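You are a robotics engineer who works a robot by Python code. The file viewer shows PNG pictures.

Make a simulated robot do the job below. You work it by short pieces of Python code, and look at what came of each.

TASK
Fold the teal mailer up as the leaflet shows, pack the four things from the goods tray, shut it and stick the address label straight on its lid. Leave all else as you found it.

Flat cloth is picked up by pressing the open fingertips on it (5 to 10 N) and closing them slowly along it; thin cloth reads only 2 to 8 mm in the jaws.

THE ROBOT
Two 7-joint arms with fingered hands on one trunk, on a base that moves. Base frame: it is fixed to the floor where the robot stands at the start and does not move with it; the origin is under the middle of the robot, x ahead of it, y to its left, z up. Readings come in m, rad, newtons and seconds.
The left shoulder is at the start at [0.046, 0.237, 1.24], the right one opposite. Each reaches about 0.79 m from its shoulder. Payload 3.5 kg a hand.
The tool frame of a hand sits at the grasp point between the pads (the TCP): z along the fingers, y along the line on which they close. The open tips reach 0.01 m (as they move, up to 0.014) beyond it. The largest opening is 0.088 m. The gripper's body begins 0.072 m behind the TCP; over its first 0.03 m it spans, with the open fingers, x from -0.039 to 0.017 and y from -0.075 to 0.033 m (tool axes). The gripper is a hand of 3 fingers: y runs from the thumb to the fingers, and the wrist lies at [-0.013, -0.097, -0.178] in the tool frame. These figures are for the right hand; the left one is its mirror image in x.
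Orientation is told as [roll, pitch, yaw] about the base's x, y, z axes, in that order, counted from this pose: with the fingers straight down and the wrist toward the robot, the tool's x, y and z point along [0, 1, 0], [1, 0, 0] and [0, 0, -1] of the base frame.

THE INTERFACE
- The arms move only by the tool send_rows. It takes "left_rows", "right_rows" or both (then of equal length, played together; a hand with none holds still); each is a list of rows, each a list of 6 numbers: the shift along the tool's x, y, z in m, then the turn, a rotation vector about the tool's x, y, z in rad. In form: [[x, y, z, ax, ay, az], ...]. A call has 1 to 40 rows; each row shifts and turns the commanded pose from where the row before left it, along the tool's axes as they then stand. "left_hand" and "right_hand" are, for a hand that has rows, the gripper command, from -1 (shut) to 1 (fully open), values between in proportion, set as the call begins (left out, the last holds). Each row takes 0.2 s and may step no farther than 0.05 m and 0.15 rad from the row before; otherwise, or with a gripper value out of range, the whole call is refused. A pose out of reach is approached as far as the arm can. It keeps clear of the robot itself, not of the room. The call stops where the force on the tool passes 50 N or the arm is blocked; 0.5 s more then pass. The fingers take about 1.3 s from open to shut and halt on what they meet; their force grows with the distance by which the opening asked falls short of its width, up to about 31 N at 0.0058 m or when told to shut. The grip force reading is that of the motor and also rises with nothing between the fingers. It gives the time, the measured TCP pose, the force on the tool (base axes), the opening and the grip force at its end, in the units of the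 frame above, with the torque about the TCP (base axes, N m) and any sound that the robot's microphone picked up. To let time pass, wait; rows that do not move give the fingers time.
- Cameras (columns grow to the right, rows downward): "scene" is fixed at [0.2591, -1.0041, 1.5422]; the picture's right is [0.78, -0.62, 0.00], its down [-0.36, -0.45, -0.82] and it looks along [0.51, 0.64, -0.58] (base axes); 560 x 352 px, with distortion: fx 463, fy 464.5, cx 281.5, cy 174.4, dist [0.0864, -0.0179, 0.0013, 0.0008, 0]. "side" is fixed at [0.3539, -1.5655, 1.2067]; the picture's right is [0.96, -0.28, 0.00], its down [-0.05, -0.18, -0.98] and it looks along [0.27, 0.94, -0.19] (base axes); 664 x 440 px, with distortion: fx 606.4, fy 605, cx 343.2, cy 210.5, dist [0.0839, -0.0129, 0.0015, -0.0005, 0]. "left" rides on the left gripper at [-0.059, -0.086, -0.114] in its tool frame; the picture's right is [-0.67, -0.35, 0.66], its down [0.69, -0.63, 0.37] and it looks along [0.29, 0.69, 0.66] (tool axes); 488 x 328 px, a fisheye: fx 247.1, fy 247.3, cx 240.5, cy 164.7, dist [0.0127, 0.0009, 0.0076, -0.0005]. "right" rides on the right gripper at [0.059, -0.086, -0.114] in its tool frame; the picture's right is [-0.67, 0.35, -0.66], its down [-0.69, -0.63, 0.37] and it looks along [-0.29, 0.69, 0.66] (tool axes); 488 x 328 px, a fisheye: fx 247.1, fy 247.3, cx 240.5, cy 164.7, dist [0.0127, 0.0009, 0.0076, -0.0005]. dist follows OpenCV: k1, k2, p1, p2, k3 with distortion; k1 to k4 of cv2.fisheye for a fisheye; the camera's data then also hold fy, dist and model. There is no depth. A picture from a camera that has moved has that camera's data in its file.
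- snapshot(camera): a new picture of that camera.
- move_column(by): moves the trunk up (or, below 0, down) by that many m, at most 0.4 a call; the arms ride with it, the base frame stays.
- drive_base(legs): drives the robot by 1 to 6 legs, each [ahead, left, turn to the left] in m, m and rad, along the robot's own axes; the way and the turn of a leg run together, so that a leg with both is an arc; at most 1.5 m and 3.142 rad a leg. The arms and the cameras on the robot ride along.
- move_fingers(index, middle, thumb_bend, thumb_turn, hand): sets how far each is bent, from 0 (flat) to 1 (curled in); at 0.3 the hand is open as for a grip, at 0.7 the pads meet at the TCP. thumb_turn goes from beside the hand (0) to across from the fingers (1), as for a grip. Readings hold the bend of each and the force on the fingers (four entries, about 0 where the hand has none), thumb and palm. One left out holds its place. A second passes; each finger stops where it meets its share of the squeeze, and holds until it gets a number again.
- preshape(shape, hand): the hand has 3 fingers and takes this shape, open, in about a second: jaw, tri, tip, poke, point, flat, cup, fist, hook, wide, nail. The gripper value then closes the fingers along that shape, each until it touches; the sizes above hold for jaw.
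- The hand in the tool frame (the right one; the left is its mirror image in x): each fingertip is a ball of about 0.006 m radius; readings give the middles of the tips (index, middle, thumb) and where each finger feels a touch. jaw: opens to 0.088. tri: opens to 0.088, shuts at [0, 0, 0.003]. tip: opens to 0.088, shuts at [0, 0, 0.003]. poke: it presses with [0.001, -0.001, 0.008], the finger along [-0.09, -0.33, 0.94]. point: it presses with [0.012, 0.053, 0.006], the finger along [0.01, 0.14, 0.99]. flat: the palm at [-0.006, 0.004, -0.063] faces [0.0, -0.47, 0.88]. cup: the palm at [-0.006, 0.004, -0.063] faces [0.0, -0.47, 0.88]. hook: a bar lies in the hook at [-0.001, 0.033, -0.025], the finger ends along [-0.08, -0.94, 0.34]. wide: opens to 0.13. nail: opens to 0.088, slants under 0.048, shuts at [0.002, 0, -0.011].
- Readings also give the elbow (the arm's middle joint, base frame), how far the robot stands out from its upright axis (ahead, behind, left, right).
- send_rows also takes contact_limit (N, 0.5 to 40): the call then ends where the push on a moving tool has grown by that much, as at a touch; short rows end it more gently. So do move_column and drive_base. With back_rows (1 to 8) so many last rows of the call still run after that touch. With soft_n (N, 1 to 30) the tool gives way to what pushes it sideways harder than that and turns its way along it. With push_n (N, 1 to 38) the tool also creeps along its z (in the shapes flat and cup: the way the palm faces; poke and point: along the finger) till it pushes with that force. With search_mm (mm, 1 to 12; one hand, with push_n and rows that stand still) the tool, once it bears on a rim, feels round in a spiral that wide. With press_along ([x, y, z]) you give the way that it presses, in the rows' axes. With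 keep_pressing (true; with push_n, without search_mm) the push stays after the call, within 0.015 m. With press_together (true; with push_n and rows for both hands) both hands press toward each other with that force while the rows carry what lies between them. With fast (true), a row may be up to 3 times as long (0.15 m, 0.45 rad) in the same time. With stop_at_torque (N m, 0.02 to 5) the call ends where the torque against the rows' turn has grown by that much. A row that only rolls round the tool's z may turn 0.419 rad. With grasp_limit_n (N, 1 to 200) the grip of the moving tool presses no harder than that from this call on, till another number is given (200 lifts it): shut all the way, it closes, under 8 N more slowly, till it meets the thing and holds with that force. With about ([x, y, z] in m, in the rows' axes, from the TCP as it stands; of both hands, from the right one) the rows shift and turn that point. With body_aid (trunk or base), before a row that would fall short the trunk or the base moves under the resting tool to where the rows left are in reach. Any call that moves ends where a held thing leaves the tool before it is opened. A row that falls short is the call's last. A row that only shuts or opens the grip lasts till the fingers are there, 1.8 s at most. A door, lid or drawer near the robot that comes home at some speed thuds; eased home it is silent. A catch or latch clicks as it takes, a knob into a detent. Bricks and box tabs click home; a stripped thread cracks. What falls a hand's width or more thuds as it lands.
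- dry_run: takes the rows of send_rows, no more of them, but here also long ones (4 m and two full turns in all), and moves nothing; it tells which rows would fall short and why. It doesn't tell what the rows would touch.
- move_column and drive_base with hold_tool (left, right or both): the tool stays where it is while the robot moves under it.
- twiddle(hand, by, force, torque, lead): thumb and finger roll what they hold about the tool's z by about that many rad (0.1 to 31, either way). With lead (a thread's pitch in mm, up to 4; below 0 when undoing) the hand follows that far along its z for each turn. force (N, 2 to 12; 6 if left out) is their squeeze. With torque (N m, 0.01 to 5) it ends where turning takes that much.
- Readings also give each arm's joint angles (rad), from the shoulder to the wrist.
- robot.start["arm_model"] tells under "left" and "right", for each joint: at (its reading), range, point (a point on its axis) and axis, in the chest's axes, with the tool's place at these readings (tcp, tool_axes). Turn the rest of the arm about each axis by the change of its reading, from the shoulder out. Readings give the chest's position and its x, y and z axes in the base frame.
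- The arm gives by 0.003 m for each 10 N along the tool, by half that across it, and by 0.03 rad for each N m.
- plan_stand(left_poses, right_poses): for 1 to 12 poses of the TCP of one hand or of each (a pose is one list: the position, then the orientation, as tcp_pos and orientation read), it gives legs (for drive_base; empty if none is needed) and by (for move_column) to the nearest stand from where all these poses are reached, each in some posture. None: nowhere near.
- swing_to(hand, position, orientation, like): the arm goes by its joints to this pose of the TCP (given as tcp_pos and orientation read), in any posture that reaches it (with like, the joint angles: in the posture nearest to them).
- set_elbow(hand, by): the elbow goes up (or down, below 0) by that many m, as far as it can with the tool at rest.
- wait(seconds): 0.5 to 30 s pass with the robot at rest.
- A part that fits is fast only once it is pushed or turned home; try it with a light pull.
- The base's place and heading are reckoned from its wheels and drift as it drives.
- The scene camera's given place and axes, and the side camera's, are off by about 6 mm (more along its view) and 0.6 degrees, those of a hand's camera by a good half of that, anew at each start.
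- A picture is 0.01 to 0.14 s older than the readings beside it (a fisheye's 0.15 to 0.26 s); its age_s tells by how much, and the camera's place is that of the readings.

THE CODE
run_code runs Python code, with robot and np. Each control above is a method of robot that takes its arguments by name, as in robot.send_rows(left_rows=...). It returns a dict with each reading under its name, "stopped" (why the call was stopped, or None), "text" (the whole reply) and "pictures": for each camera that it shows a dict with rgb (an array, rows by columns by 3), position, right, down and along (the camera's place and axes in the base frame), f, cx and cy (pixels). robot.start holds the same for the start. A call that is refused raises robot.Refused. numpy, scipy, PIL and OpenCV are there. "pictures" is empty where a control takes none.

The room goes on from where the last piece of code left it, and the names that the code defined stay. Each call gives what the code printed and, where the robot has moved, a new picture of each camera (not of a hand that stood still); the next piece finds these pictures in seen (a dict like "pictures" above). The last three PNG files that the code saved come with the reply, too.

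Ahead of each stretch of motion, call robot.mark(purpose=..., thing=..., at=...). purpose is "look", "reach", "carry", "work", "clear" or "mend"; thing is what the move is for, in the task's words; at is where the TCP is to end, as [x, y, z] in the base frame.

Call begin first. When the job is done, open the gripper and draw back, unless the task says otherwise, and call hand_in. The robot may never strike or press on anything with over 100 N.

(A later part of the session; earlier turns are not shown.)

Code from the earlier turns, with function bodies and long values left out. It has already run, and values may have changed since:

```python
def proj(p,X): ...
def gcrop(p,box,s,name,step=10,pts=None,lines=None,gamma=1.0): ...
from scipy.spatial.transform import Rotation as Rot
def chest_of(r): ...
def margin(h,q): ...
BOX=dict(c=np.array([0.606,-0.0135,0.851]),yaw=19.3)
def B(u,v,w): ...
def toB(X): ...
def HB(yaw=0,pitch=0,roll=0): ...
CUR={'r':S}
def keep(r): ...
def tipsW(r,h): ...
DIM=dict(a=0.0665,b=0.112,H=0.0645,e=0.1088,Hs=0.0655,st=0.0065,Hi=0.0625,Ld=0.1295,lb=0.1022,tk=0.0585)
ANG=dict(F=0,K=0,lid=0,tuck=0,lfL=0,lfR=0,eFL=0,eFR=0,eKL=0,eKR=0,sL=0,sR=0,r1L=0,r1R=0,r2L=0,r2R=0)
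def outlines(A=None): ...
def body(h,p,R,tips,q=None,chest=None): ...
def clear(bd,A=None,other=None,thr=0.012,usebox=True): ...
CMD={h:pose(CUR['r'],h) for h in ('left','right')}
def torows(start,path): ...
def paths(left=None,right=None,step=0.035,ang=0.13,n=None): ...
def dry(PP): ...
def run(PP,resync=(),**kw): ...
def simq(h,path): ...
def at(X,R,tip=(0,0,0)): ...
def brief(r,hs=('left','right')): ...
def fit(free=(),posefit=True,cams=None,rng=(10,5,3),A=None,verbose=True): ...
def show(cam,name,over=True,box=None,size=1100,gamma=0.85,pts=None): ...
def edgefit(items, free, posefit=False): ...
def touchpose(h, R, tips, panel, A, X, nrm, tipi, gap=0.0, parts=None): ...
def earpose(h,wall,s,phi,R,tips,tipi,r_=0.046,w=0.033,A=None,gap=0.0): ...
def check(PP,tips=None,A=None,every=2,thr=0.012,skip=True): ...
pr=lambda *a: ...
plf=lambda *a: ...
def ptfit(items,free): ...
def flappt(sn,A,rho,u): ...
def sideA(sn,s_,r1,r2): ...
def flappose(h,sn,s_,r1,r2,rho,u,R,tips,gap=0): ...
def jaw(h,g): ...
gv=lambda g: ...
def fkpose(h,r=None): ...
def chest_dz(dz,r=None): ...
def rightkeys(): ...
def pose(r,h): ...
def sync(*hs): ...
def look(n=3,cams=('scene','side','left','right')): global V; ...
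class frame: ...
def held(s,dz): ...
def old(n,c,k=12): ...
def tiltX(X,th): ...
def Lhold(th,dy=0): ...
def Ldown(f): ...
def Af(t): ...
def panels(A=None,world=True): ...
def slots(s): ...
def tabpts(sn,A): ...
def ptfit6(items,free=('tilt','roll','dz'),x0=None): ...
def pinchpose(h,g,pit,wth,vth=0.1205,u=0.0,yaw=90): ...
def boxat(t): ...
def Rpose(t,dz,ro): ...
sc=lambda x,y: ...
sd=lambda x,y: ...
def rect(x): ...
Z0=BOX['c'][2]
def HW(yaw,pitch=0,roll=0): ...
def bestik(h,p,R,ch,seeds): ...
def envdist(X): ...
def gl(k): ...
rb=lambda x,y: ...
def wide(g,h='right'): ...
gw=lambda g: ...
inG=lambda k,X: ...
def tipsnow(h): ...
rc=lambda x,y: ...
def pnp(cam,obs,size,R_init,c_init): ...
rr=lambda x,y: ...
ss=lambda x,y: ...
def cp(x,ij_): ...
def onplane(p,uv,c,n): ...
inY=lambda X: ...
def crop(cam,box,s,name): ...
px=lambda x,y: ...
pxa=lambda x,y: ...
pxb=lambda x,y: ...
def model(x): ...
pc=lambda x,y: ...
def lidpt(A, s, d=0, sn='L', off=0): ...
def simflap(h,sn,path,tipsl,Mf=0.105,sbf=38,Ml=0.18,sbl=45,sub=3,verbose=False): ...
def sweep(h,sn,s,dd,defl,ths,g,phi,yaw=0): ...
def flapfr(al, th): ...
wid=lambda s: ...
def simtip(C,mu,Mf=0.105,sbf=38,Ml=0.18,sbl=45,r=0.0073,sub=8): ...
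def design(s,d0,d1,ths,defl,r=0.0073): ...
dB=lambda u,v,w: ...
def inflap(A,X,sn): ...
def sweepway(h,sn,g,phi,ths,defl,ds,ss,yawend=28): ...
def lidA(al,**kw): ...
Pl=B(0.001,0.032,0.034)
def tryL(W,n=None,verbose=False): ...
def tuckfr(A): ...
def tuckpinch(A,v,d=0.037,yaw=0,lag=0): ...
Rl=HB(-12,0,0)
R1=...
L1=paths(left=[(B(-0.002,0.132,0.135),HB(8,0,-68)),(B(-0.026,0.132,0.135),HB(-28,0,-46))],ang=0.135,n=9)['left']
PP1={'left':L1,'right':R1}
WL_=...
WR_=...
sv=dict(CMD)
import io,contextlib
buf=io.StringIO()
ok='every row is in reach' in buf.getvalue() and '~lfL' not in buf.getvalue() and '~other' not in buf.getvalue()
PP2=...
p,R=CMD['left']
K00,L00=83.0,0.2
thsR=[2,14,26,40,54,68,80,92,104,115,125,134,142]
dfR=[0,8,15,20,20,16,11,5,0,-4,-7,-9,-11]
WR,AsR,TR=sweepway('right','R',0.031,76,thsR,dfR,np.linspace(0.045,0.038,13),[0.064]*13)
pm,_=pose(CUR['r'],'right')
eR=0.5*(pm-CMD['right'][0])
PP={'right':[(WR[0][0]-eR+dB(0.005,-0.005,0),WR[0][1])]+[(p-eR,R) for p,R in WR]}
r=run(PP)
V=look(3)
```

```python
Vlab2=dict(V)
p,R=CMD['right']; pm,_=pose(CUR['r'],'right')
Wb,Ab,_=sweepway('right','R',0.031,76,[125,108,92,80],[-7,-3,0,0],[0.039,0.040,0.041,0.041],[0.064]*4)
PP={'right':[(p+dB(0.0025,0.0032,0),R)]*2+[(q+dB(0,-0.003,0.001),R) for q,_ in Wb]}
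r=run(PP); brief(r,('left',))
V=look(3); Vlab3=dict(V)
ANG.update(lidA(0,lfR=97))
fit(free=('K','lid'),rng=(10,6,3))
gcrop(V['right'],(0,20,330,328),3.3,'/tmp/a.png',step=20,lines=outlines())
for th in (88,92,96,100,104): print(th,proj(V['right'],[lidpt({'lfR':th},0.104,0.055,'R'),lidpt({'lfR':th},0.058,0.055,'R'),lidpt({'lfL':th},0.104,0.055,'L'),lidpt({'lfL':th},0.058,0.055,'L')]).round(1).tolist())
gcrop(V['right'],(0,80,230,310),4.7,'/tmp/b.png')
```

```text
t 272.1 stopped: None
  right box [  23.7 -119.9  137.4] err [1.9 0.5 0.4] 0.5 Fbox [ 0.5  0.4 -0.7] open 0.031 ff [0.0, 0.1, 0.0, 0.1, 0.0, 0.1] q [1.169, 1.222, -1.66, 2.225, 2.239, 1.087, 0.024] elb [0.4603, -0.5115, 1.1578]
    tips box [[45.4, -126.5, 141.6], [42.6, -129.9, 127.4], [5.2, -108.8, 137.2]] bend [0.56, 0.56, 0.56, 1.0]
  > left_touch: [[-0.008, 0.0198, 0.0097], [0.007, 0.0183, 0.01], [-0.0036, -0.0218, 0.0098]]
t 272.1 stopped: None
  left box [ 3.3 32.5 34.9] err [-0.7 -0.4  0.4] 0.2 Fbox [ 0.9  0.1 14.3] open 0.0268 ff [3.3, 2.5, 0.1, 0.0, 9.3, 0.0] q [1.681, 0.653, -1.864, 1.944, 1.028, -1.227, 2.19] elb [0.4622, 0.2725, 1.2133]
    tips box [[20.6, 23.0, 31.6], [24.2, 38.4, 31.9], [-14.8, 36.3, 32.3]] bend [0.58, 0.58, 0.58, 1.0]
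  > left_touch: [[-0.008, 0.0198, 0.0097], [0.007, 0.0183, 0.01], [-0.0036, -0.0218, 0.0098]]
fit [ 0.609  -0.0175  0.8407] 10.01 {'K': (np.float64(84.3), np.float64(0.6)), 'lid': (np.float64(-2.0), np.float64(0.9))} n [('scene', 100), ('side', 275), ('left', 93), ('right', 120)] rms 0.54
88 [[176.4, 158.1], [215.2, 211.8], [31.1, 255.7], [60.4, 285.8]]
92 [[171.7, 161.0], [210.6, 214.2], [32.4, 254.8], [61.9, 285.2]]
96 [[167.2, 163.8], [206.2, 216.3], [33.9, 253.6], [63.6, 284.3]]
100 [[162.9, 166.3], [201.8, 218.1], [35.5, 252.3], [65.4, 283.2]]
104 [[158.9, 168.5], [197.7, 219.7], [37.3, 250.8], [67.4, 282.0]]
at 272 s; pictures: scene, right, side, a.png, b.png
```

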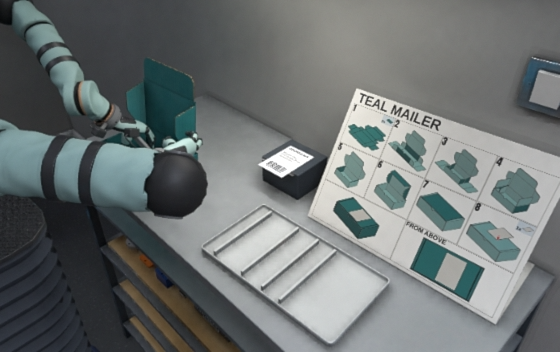

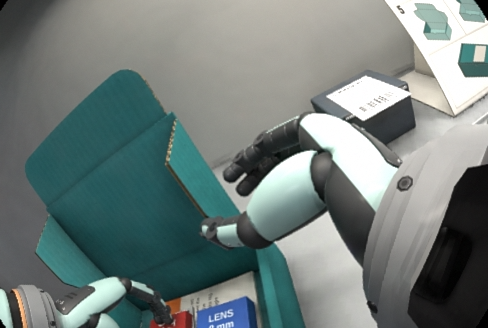

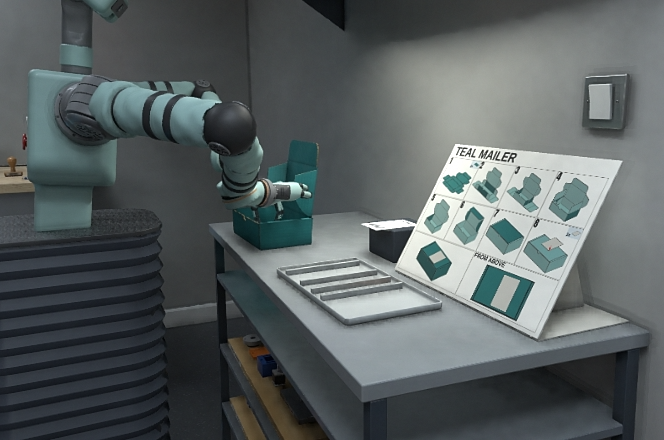

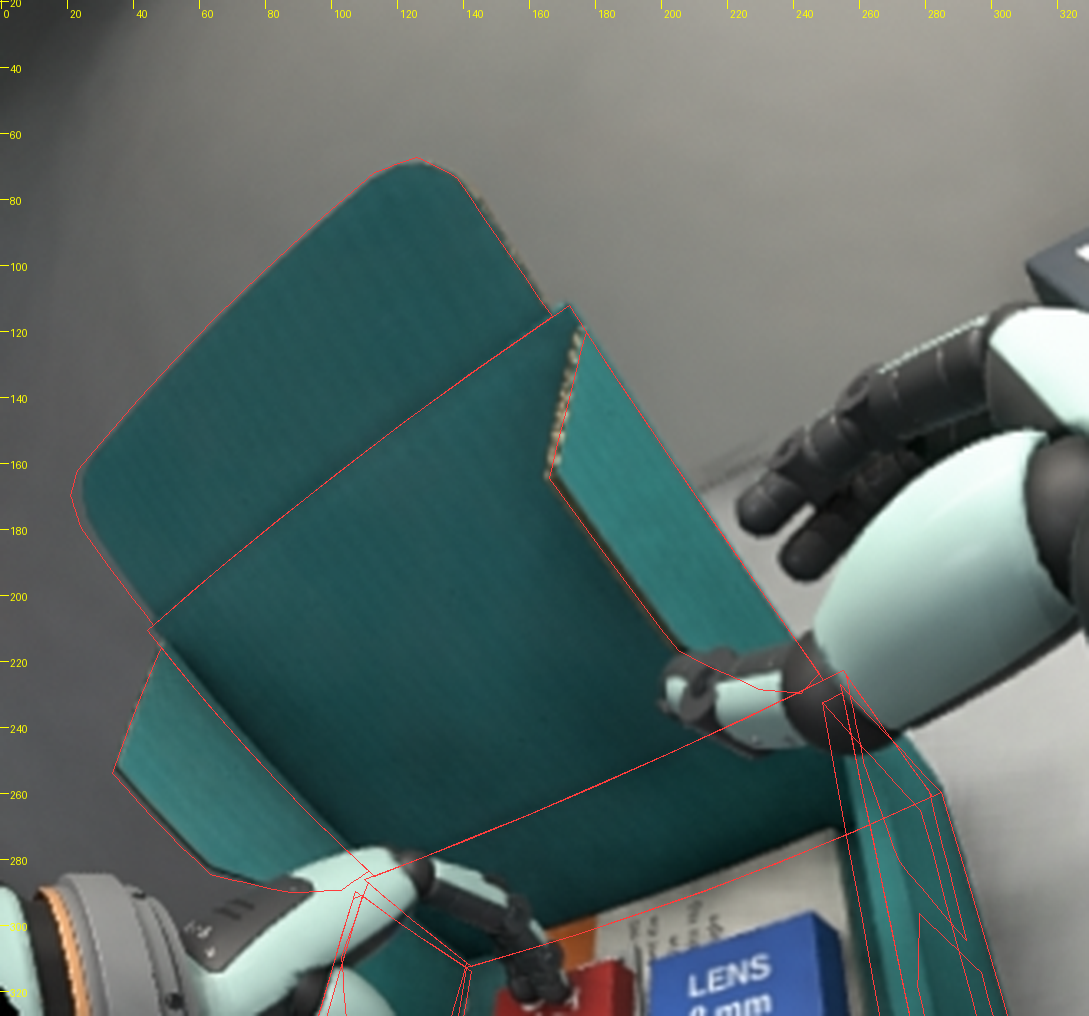

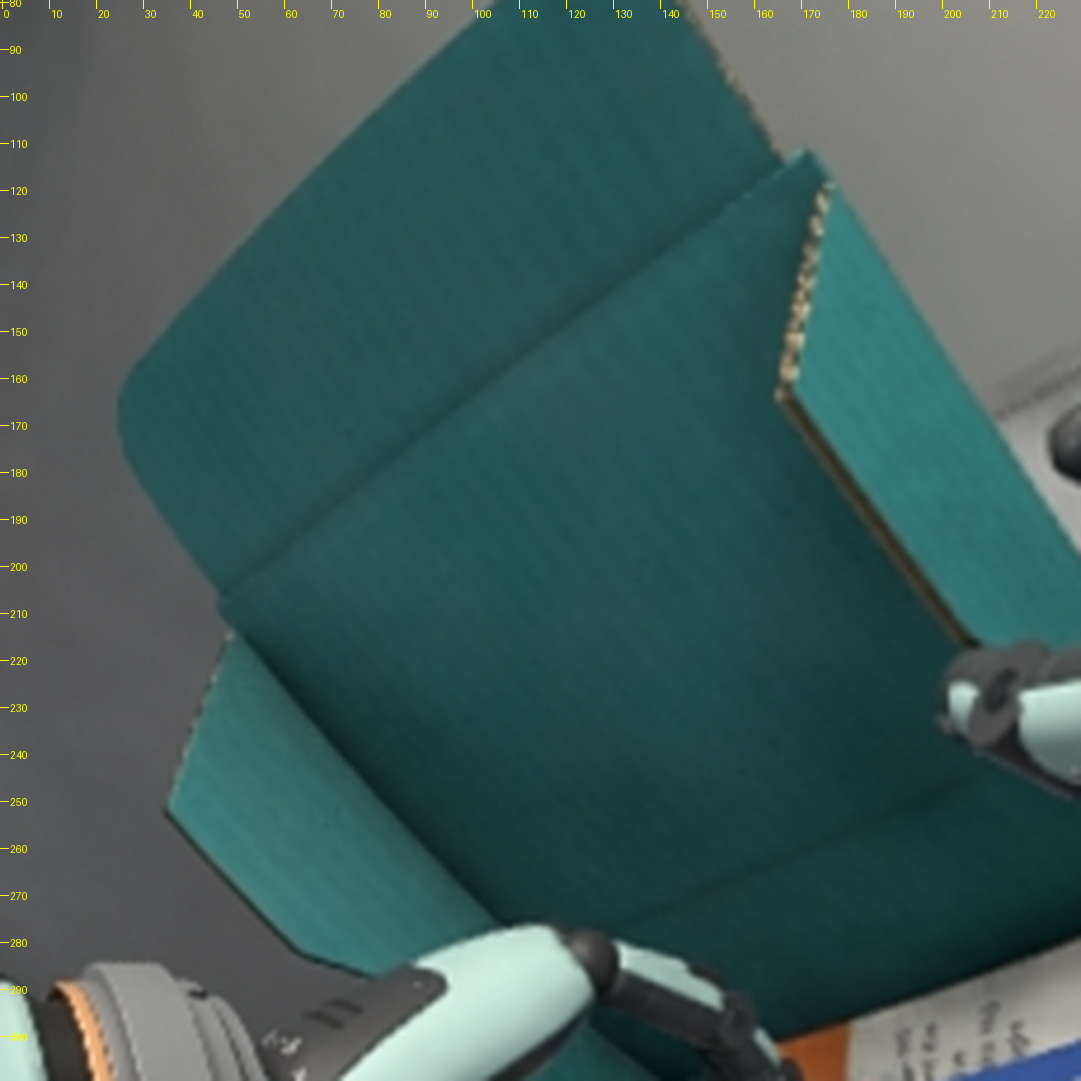

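```python
BOX['c']=np.array([0.6085,-0.0172,Z0]); BOX['yaw']=9.6; ANG.update(K=84.0,lid=-1.3,lfL=96,lfR=96,tuck=2); K00,L00=ANG['K'],ANG['lid']
sync('left'); r=CUR['r']; ch=chest_of(r)
TR=wide(0.06); Rb=HB(9,0,68)
def Kpt(v,w,off=0,A=None):
    k=np.radians({**ANG,**(A or {})}['K']); return B(DIM['a']+(w-0.001)/np.tan(k)+off/np.sin(k),v,w)
Pb,_=at(Kpt(-0.060,0.047,0.0075),Rb,TR[2]); print(toB(Pb))
WRb=[(B(0.035,-0.15,0.128),HB(-18,0,75)),(B(0.085,-0.155,0.09),HB(0,0,71)),(Pb+dB(0.012,-0.055,0.012),Rb),(Pb+dB(0.006,-0.012,0.001),Rb),(Pb+dB(0.003,0,0),Rb)]
TL=jaw('left',0.03)
vT=-0.04
Pt,Rt=tuckpinch({},vT,0.039,lag=-20); print(toB(Pt))
pL,RL=CMD['left']
WLt=[(pL+np.array([0,0,0.03]),RL),(B(-0.012,0.02,0.12),HB(-8,-4,0)),(B(0.005,-0.015,0.22),HB(-3,-10,0)),(B(0.045,vT+0.004,0.283),HB(0,-13,0)),(Pt-Rt[:,2]*0.035+dB(0.006,0,0),Rt)]
PP=paths(left=WLt,right=WRb,step=0.035,ang=0.12); print(len(PP['left']))
check(PP,tips={'left':TL,'right':TR},every=1,thr=0.014); dry(PP)
print([q.round(2).tolist() for q,e in simq('right',PP['right'])[::3]])
```

```text
[ 0.11552734 -0.05616448  0.04832519]
[ 0.09329941 -0.04        0.23243026]
10
0 left m0.53 e0.000 
0 right m0.37 e0.000 
1 left m0.47 e0.000 
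1 right m0.47 e0.000 
2 left m0.43 e0.000 
2 right m0.59 e0.000 
3 left m0.44 e0.000 
3 right m0.74 e0.000 
4 left m0.47 e0.000 
4 right m0.90 e0.000 
5 left m0.51 e0.000 
5 right m0.82 e0.000 
6 left m0.58 e0.000 
6 right m0.76 e0.000 
7 left m0.68 e0.000 
7 right m0.72 e0.000 thumb2~K:12 thumb2~eKR:12
8 left m0.78 e0.000 
8 right m0.77 e0.000 thumb2~K:9 thumb2~eKR:13 thumb2~lid:13 thumb2~lfR:14
9 left m0.87 e0.000 
9 right m0.82 e0.000 thumb2~K:3 thumb1~K:6 thumb1~lfR:6 thumb1~lid:6 thumb2~lid:8 thumb1~eKR:9 thumb2~lfR:10 thumb2~eKR:13
every row is in reach
left fingertips at the last pose, as now bent (base frame): [[0.723, -0.044, 1.103], [0.721, -0.029, 1.103], [0.686, -0.045, 1.094]]
right fingertips at the last pose, as now bent (base frame): [[0.756, -0.041, 0.893], [0.756, -0.047, 0.88], [0.715, -0.058, 0.889]]
[[1.15, 1.29, -1.65, 2.14, 2.16, 0.85, 0.22], [1.03, 1.23, -1.43, 1.78, 1.37, 0.33, 1.18], [1.31, 0.95, -1.81, 1.27, 0.63, 0.66, 1.85], [1.29, 0.77, -1.75, 1.19, 0.61, 0.55, 1.88]]
at 272 s; pictures: scene, side
```

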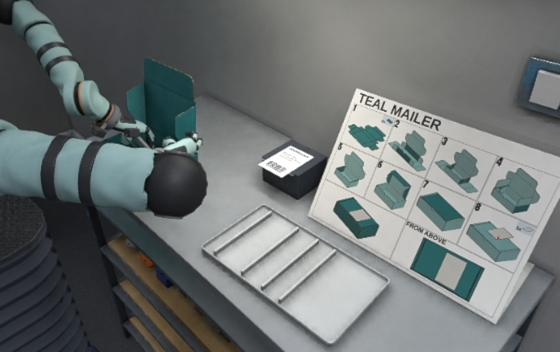

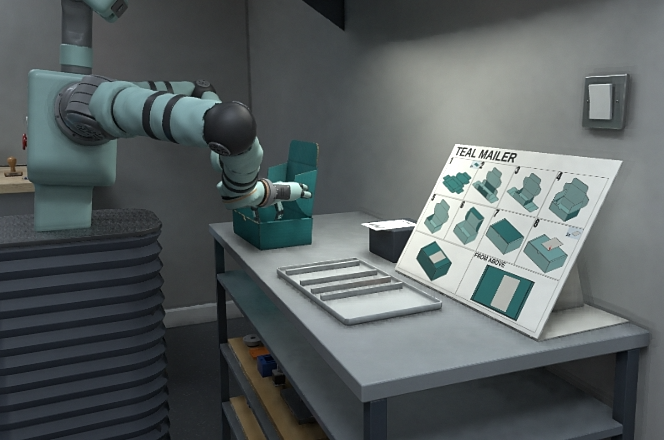

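```python
Rb=HB(10,0,72); Pb,_=at(Kpt(-0.060,0.047,0.0075),Rb,TR[2])
WRb=[(B(0.035,-0.15,0.128),HB(-18,0,75)),(B(0.085,-0.155,0.09),HB(0,0,73)),(Pb+dB(0.012,-0.055,0.012),Rb),(Pb+dB(0.007,-0.012,0.001),Rb),(Pb+dB(0.005,0,0),Rb)]
WLt=[(pL+np.array([0,0,0.03]),RL),(B(-0.012,0.02,0.12),HB(-8,-4,0)),(B(0.003,-0.015,0.225),HB(-3,-10,0)),(B(0.045,vT+0.004,0.289),HB(0,-14,0)),(Pt-Rt[:,2]*0.042+dB(0.008,0,0),Rt)]
PP=paths(left=WLt,right=WRb,n=13)
robot.mark(purpose='reach',thing="lid's tuck flap (right thumb: stop behind the mailer)",at=[float(x) for x in Pt])
r=run(PP,resync=('left',),right_hand=gw(0.06),left_hand=gv(0.03))
V=look(3); Vlab4=dict(V)
fit(free=('K','lid','tuck'),rng=(8,4))
show('right','/tmp/a.png'); show('left','/tmp/b.png'); show('side','/tmp/c.png',box=(200,90,380,270))
print((toB(tipsW(CUR['r'],'left'))*1000).round(1),(toB(tipsW(CUR['r'],'right'))*1000).round(1))
```

```text
t 275.8 stopped: None
  left box [ 90.7 -39.9 264.4] err [0. 0. 0.] 0.0 Fbox [-0.2 -0.5 -0.1] open 0.0286 ff [0.0, 0.0, 0.0, 0.1, 0.0, 0.1] q [2.105, 0.555, -1.672, 1.646, 1.529, -1.497, 2.157] elb [0.4501, 0.2043, 1.3325]
    tips box [[111.6, -44.4, 266.5], [112.1, -31.3, 267.1], [71.2, -39.8, 255.9]] bend [0.56, 0.57, 0.58, 1.0]
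  right box [123.5 -55.   48.9] err [3.  0.6 0.8] 0.6 Fbox [ 0.3 -0.1  0.2] open 0.0594 ff [0.1, 0.0, 0.0, 0.0, 0.0, 0.0] q [1.323, 0.744, -1.836, 1.148, 0.707, 0.695, 1.805] elb [0.5289, -0.3857, 1.1152]
    tips box [[157.8, -45.4, 53.0], [159.5, -49.0, 39.1], [86.5, -58.1, 48.2]] bend [0.43, 0.43, 0.43, 0.99]
fit [ 0.608  -0.0157  0.8407] 10.46 {'K': (np.float64(82.8), np.float64(0.4)), 'lid': (np.float64(-1.1), np.float64(0.6)), 'tuck': (np.float64(4.6), np.float64(0.7))} n [('scene', 151), ('side', 288), ('left', 124), ('right', 56)] rms 0.67
/tmp/a.png right (0, 0, 318, 328) 3.354
/tmp/b.png left (140, 141, 488, 328) 3.161
/tmp/c.png side (200, 90, 380, 270) 6.111
[[111.2 -47.6 266.5]
 [111.8 -34.5 267.1]
 [ 70.8 -42.4 255.9]] [[157.3 -49.3  53. ]
 [159.  -52.9  39.1]
 [ 85.8 -60.9  48.2]]
at 276 s; pictures: scene, right, left, side, a.png, b.png, c.png
```

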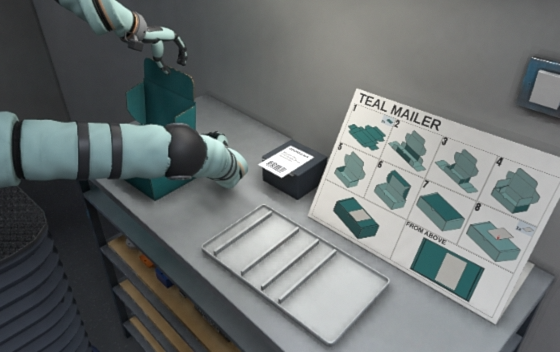

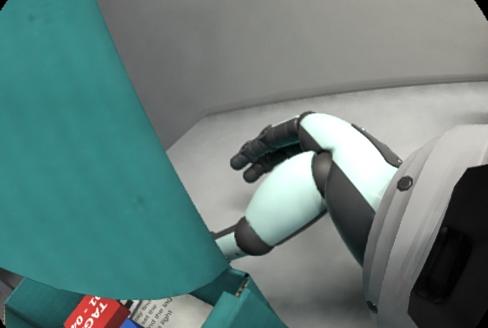

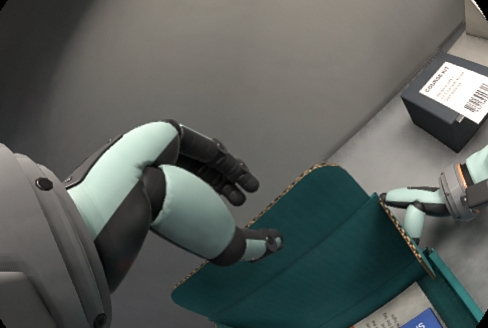

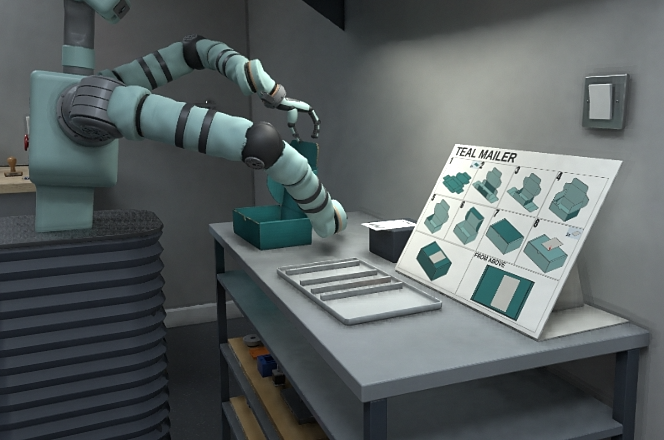

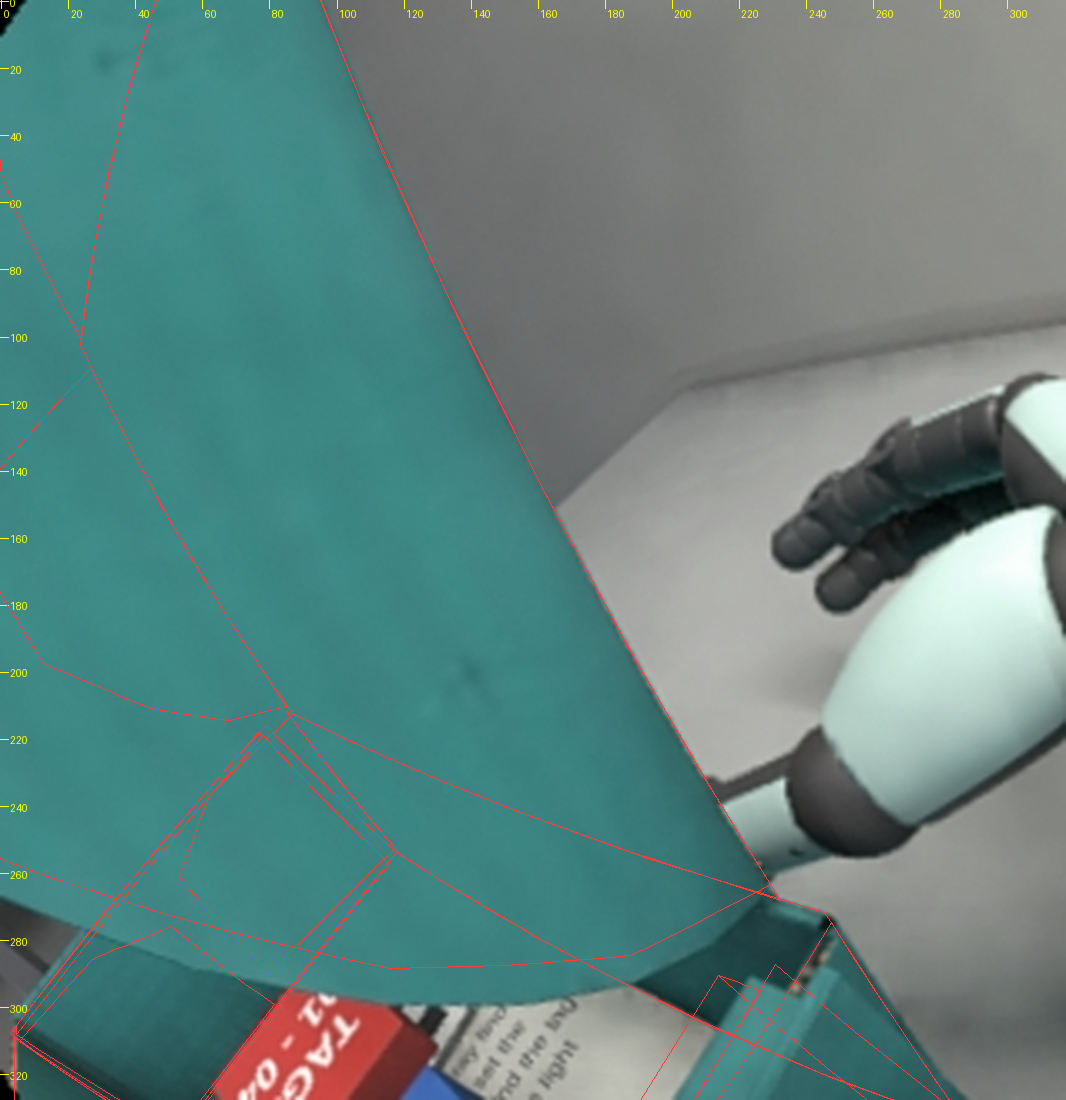

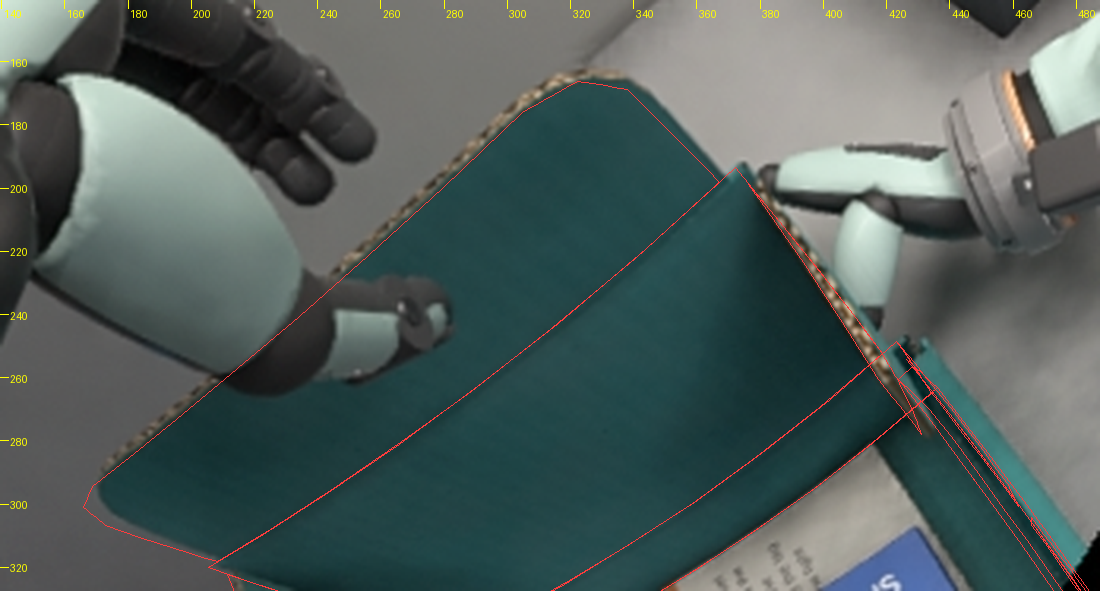

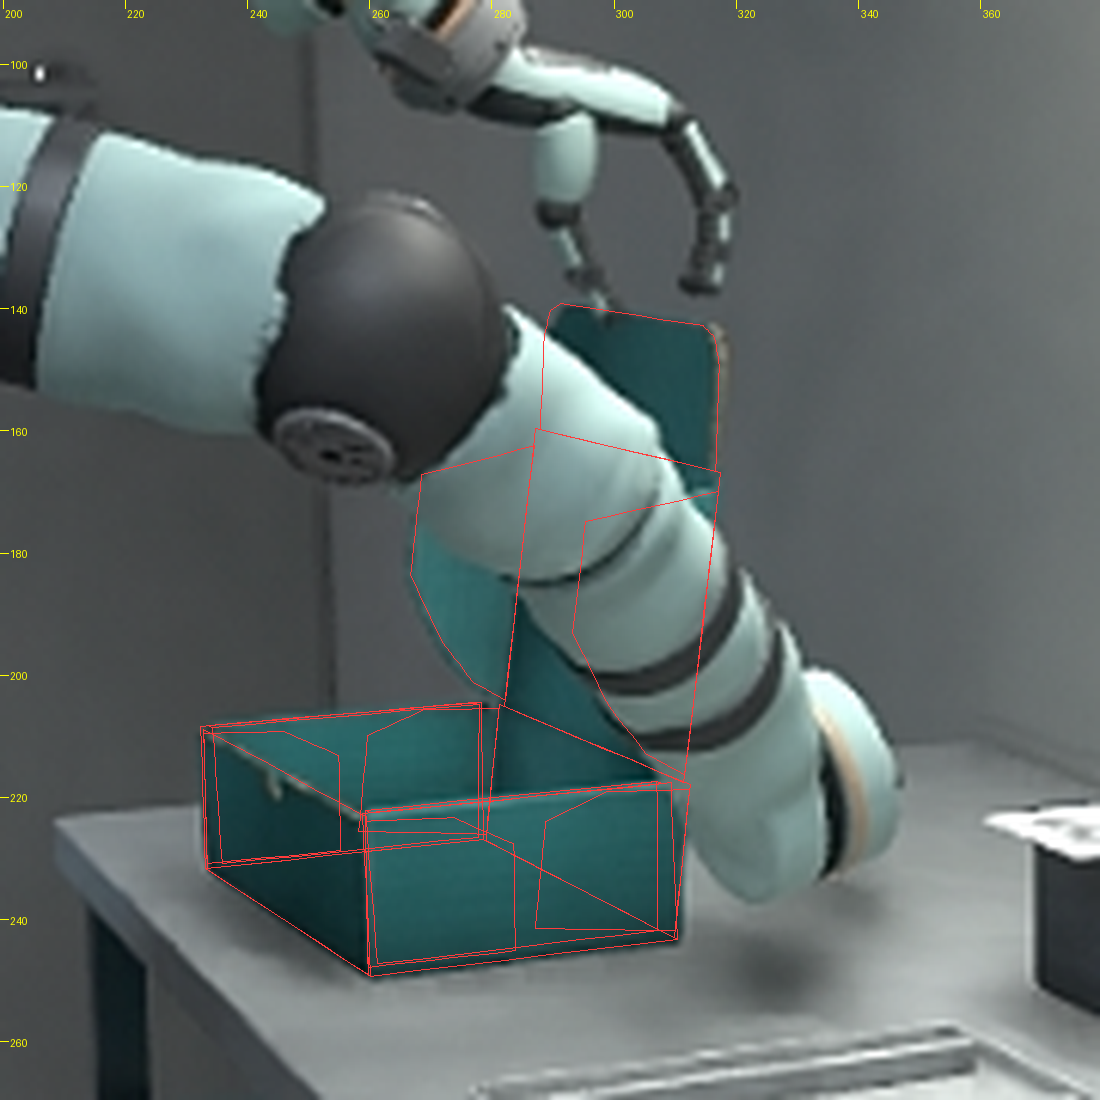

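```python
BOX['yaw']=10.2; ANG.update(K=83.0,lid=-1.2,tuck=3.5); K00,L00=ANG['K'],ANG['lid']
Pt,Rt=tuckpinch({},-0.042,0.039,lag=-18); print(toB(Pt))
pR,RR=CMD['right']; pL,RL=CMD['left']
PP={'left':[(pL+(Pt-pL)*s,Rt) for s in (0.25,0.6,0.88,1.0)],'right':[(pR+dB(-0.0045*s,0,0),RR) for s in (0.25,0.6,0.88,1.0)]}
r=run(PP)
r=keep(robot.send_rows(left_rows=[[0]*6]*3,left_hand=-1,grasp_limit_n=200)); brief(r)
V=look(3)
fit(free=('K','lid','tuck'),rng=(6,3))
show('left','/tmp/b.png',box=(140,80,488,328)); show('side','/tmp/c.png',box=(200,90,380,270))
def intuck(A,X):
    c,e,nl,t,nt,_=tuckfr(A); Y=toB(np.array(X))-c; return (np.c_[Y@t,Y[:,1],Y@nt]*1000).round(1).tolist()
print(intuck({},tipsW(CUR['r'],'left')))
```

```text
[ 0.09602662 -0.042       0.23206411]
t 277.8 stopped: None
  left box [ 95.4 -43.4 233.7] err [-0.6 -1.4  1.6] 0.4 Fbox [ 0.6 -0.3  0.4] open 0.0286 ff [0.1, 0.0, 0.1, 0.0, 0.1, 0.1] q [2.053, 0.522, -1.695, 1.628, 1.475, -1.48, 2.189] elb [0.4596, 0.1992, 1.3138]
    tips box [[116.3, -47.9, 235.6], [116.8, -34.8, 236.1], [75.8, -43.3, 225.4]] bend [0.56, 0.57, 0.58, 1.0]
  right box [117.4 -58.1  49.4] err [1.8 0.2 1.2] 0.4 Fbox [ 1.3 -0.8  0.1] open 0.0594 ff [0.1, 0.0, 0.0, 0.0, 0.8, 0.1] q [1.318, 0.763, -1.826, 1.185, 0.716, 0.677, 1.787] elb [0.5244, -0.3915, 1.1171]
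    tips box [[151.8, -48.8, 53.4], [153.5, -52.5, 39.6], [80.4, -61.0, 48.6]] bend [0.43, 0.43, 0.43, 0.99]
  > right_touch: [-, -, [0.0011, -0.0475, -0.0153]]
t 279.7 stopped: None
  left box [ 94.8 -42.  232.6] err [-1.2 -0.   0.5] 0.2 Fbox [ 0.   0.8 -0.1] open 0.0 ff [18.5, 10.0, 0.0, 0.0, 28.9, 0.0] q [2.051, 0.527, -1.695, 1.634, 1.475, -1.478, 2.192] elb [0.4594, 0.1984, 1.318]
    tips box [[101.1, -46.7, 231.4], [100.6, -34.3, 230.7], [91.8, -42.3, 229.9]] bend [0.7, 0.7, 0.72, 1.0]
  right box [117.5 -58.1  49.3] err [1.9 0.3 1.1] 0.4 Fbox [ 0.7 -0.7  0.6] open 0.0603 ff [0.0, 0.0, 0.0, 0.0, 0.7, 0.0] q [1.318, 0.763, -1.826, 1.185, 0.716, 0.677, 1.787] elb [0.5244, -0.3915, 1.1171]
    tips box [[151.8, -48.8, 53.4], [153.6, -52.5, 39.5], [80.7, -60.4, 49.5]] bend [0.43, 0.43, 0.42, 0.99]
  > left_touch: [[-0.0045, 0.0018, 0.0028], [0.0078, 0.0018, 0.0022], [0.0, -0.001, 0.003]]
  > right_touch: [-, -, [0.0019, -0.0484, -0.0146]]
fit [ 0.6081 -0.0159  0.8407] 10.36 {'K': (np.float64(83.9), np.float64(0.4)), 'lid': (np.float64(-2.7), np.float64(0.6)), 'tuck': (np.float64(8.0), np.float64(0.8))} n [('scene', 131), ('side', 280), ('left', 96), ('right', 64)] rms 0.51
/tmp/b.png left (140, 80, 488, 328) 3.161
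/tmp/c.png side (200, 90, 380, 270) 6.111
[[38.4, -46.8, 7.0], [37.7, -34.4, 6.6], [36.8, -42.4, -2.2]]
at 280 s; pictures: scene, right, left, side, b.png, c.png
```

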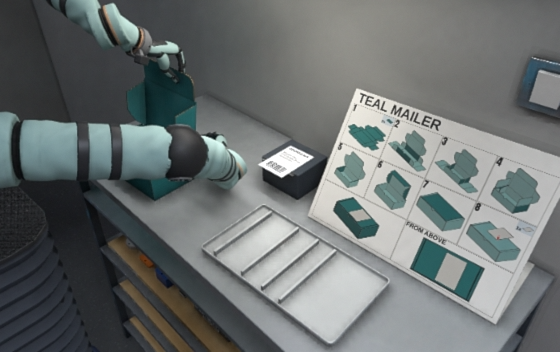

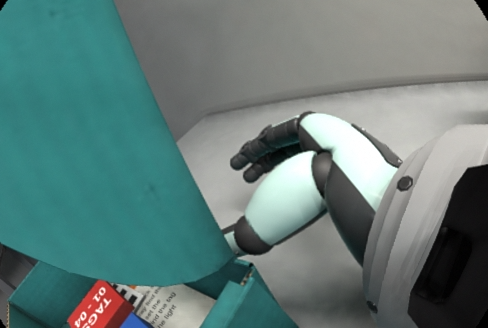

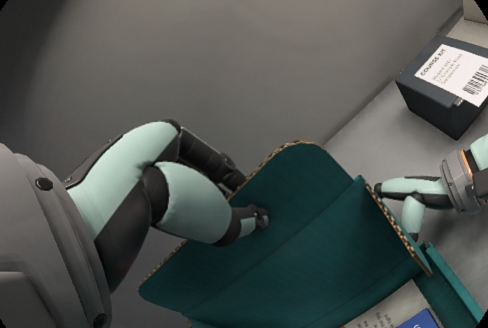

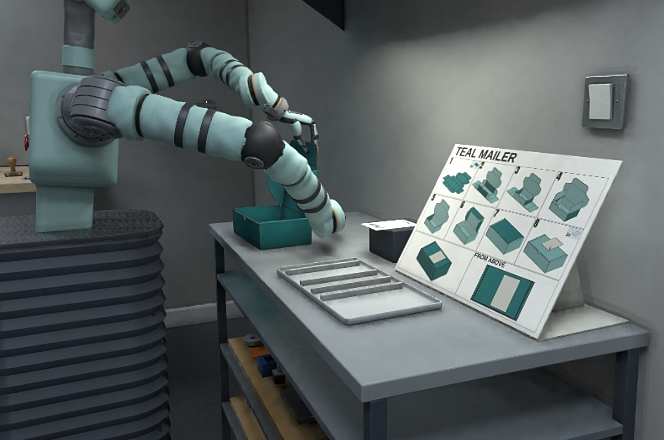

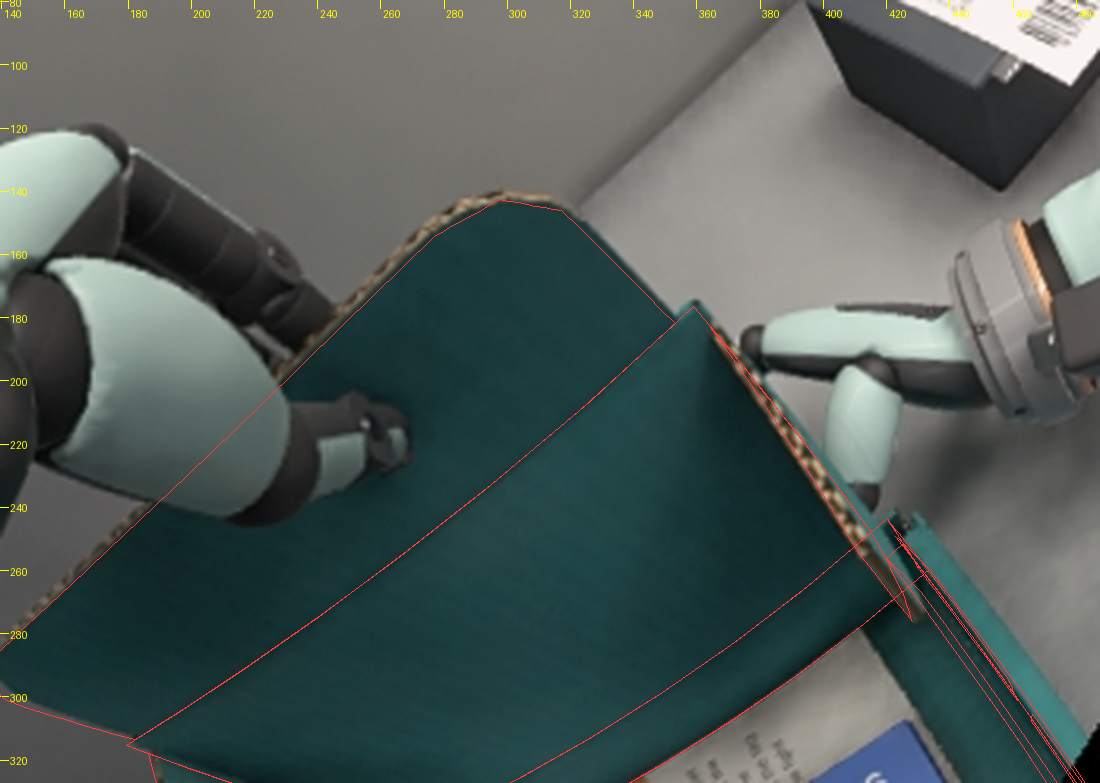

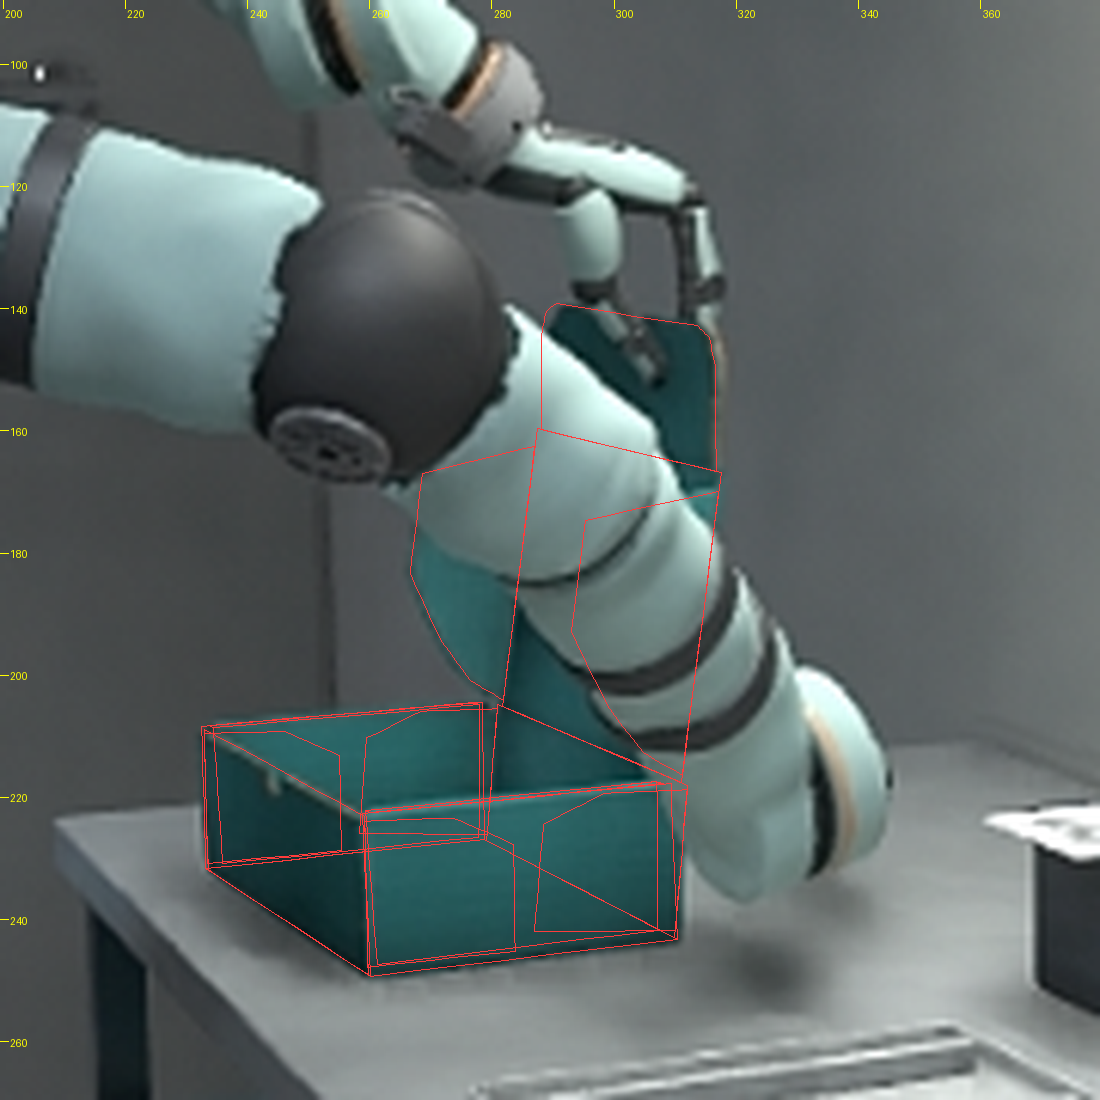

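```python
ANG.update(K=83.8,lid=-2.4,tuck=7); K00,L00=ANG['K'],ANG['lid']
def cpose(th,al,lead,d=0.0375,v=-0.042):
    A={'K':K00,'lid':L00+al,'tuck':th}; c,e,nl,t,nt,ang=tuckfr(A); R=HB(0,-(ang-90)-lead,0); return at(B(*(c+d*t+[0,v,0])),R,(0,0,0.003)),A
(p0,R0c),_=cpose(7,0,14); offs=CMD['left'][0]-p0; print(offs*1000, np.degrees(Rot.from_matrix(R0c@CMD['left'][1].T).as_rotvec()))
seq=[(12,1.5,16),(20,3,15),(29,3,14),(39,2,12),(49,0,10),(60,-2,8),(71,-4,5),(82,-5,1),(92,-6,-2),(101,-7,-4)]
WC=[];AC=[]
for s_ in seq:
    (p,R),A=cpose(*s_); WC.append((p+offs*np.array([0.5,0.5,0.5]),R)); AC.append(A)
PP={'left':WC}; print(np.abs(np.array(torows(CMD['left'],WC))).max(0).round(3))
r=CUR['r']; ch=chest_of(r); Q=simq('left',WC); bdR=body('right',*CMD['right'],r['right_fingertips'],np.array(r['right_joint angles']),ch)
for (p,R),A,(q,e) in zip(WC,AC,Q):
    bd=body('left',p,R,r['left_fingertips'],q,ch); print((toB(p)*1000).round(0),A['tuck'],'m%.2f e%.3f'%(margin('left',q),e),clear(bd,A,bdR,0.025),'| R:',clear(bdR,A,None,0.004))
dry(PP)
```

```text
[ 2.57322633  0.37789082 -1.5179779 ] [-0.16057465  0.88555987  0.15504235]
[0.    0.01  0.004 0.148 0.001 0.003]
[ 86. -42. 233.] 12 m0.63 e0.000 thumb2~tuck:-4 middle3~tuck:-1 index3~tuck:0 index2~tuck:9 middle2~tuck:10 index1~tuck:17 middle1~tuck:19 thumb1~tuck:20 | R: thumb2~K:0 thumb1~K:3 thumb1~lfR:3 thumb1~lid:3
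[ 77. -42. 232.] 20 m0.44 e0.000 thumb2~tuck:-4 middle3~tuck:-1 index3~tuck:0 index2~tuck:10 middle2~tuck:10 index1~tuck:17 middle1~tuck:19 thumb1~tuck:20 | R: thumb2~K:0 thumb1~K:3 thumb1~lid:3 thumb1~lfR:4
[ 71. -42. 230.] 29 m0.29 e0.000 thumb2~tuck:-4 index3~tuck:-1 middle3~tuck:-1 index2~tuck:10 middle2~tuck:10 index1~tuck:17 middle1~tuck:19 thumb1~tuck:20 | R: thumb2~K:0 thumb1~K:3 thumb1~lid:3 thumb1~lfR:4
[ 67. -42. 227.] 39 m0.21 e0.000 thumb2~tuck:-4 index3~tuck:-1 middle3~tuck:-1 index2~tuck:10 middle2~tuck:10 index1~tuck:18 thumb1~tuck:19 middle1~tuck:20 | R: thumb2~K:0 thumb1~K:3 thumb1~lid:3 thumb1~lfR:4
[ 68. -42. 223.] 49 m0.21 e0.000 thumb2~tuck:-4 index3~tuck:-1 middle3~tuck:-1 index2~tuck:10 middle2~tuck:10 index1~tuck:18 thumb1~tuck:19 middle1~tuck:20 | R: thumb2~K:0 thumb1~K:3 thumb1~lfR:3 thumb1~lid:3
[ 68. -42. 218.] 60 m0.26 e0.000 thumb2~tuck:-4 middle3~tuck:-2 index3~tuck:-1 index2~tuck:10 middle2~tuck:10 thumb1~tuck:18 index1~tuck:19 middle1~tuck:21 | R: thumb2~K:0 thumb1~K:3 thumb1~lfR:3 thumb1~lid:3
[ 68. -42. 212.] 71 m0.35 e0.000 thumb2~tuck:-3 middle3~tuck:-2 index3~tuck:-1 index2~tuck:11 middle2~tuck:11 thumb1~tuck:17 index1~tuck:19 middle1~tuck:22 | R: thumb2~K:0 thumb1~K:3 thumb1~lfR:3 thumb1~lid:3
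[ 68. -42. 205.] 82 m0.41 e0.000 thumb2~tuck:-3 middle3~tuck:-2 index3~tuck:-1 index2~tuck:11 middle2~tuck:11 thumb1~tuck:17 index1~tuck:21 middle1~tuck:23 | R: thumb2~K:0 thumb1~K:3 thumb1~lfR:3 thumb1~lid:3
[ 68. -42. 199.] 92 m0.46 e0.000 thumb2~tuck:-3 index3~tuck:-2 middle3~tuck:-2 middle2~tuck:11 index2~tuck:12 thumb1~tuck:16 index1~tuck:22 middle1~tuck:24 | R: thumb2~K:0 thumb1~K:3 thumb1~lfR:3 thumb1~lid:3
[ 69. -42. 193.] 101 m0.48 e0.000 thumb2~tuck:-3 index3~tuck:-2 middle3~tuck:-2 middle2~tuck:11 index2~tuck:12 thumb1~tuck:16 index1~tuck:22 middle1~tuck:24 | R: thumb2~K:0 thumb1~K:3 thumb1~lfR:3 thumb1~lid:3
every row is in reach
left fingertips at the last pose, as now bent (base frame): [[0.688, -0.05, 1.04], [0.686, -0.037, 1.04], [0.685, -0.045, 1.031]]
at 280 s; pictures: scene, side
```

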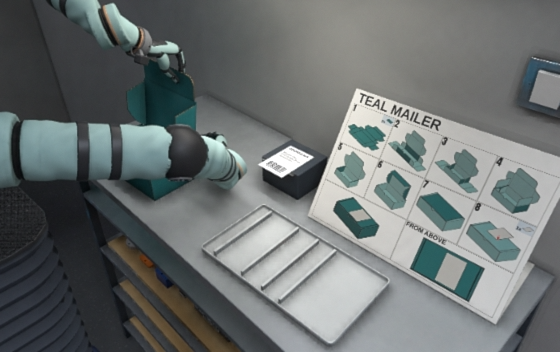

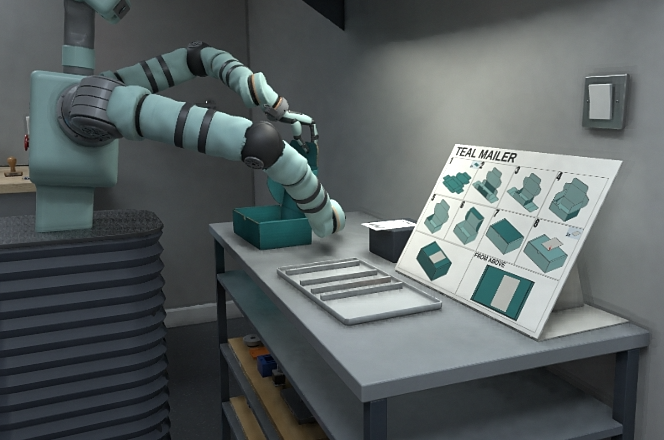

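```python
WC=[(cpose(*s_)[0][0]+offs*np.array([0.6,0.6,1.0]),cpose(*s_)[0][1]) for s_ in seq]
robot.mark(purpose='work',thing="fold the lid's tuck flap",at=[float(x) for x in WC[-1][0]])
PP=paths(left=WC[:5],ang=0.10)
r=run(PP); brief(r,('right',)); print(r['left_ft_torque'])
V=look(3); ANG.update(AC[4])
fit(free=('K','lid','tuck'),rng=(12,6,3))
show('left','/tmp/b.png',box=(140,40,488,328)); show('side','/tmp/c.png',box=(200,90,380,270))
print(intuck({},tipsW(CUR['r'],'left')))
```

```text
t 281.7 stopped: None
  left box [ 65.9 -41.9 226.6] err [-1.9  0.1  4.5] 0.5 Fbox [-1.1  0.7  5.6] open 0.0 ff [21.9, 12.8, 0.0, 0.1, 32.8, 0.0] q [1.936, 0.374, -1.85, 1.89, 1.093, -2.225, 3.002] elb [0.4736, 0.1702, 1.2696]
    tips box [[72.1, -46.7, 228.4], [71.9, -34.2, 228.9], [65.1, -42.2, 222.6]] bend [0.7, 0.7, 0.73, 1.0]
  > left_touch: [[-0.0045, 0.003, 0.0019], [0.0075, 0.0029, 0.0021], [0.0003, -0.0005, 0.0034]]
  > right_touch: [-, -, [0.0019, -0.0469, -0.0134]]
t 281.7 stopped: None
  right box [117.2 -59.1  49.7] err [ 1.9 -0.6  1.5] 0.4 Fbox [ 3.2 -0.6  0.6] open 0.0581 ff [0.0, 0.0, 0.0, 0.1, 3.1, 0.0] q [1.318, 0.745, -1.85, 1.155, 0.723, 0.703, 1.782] elb [0.527, -0.3865, 1.1209]
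    tips box [[151.6, -49.9, 53.8], [153.3, -53.6, 39.9], [82.1, -60.9, 49.6]] bend [0.43, 0.43, 0.44, 0.99]
  > left_touch: [[-0.0045, 0.003, 0.0019], [0.0075, 0.0029, 0.0021], [0.0003, -0.0005, 0.0034]]
  > right_touch: [-, -, [0.0019, -0.0469, -0.0134]]
[0.01, 0.13, 0.06]
fit [ 0.6099 -0.0163  0.8407] 9.33 {'K': (np.float64(85.1), np.float64(0.4)), 'lid': (np.float64(-1.3), np.float64(0.5)), 'tuck': (np.float64(39.1), np.float64(0.6))} n [('scene', 116), ('side', 258), ('left', 59), ('right', 70)] rms 0.44
/tmp/b.png left (140, 40, 488, 328) 3.161
/tmp/c.png side (200, 90, 380, 270) 6.111
[[37.0, -44.8, 6.2], [37.6, -32.3, 6.1], [35.9, -40.4, -3.0]]
at 282 s; pictures: scene, left, side, b.png, c.png
```

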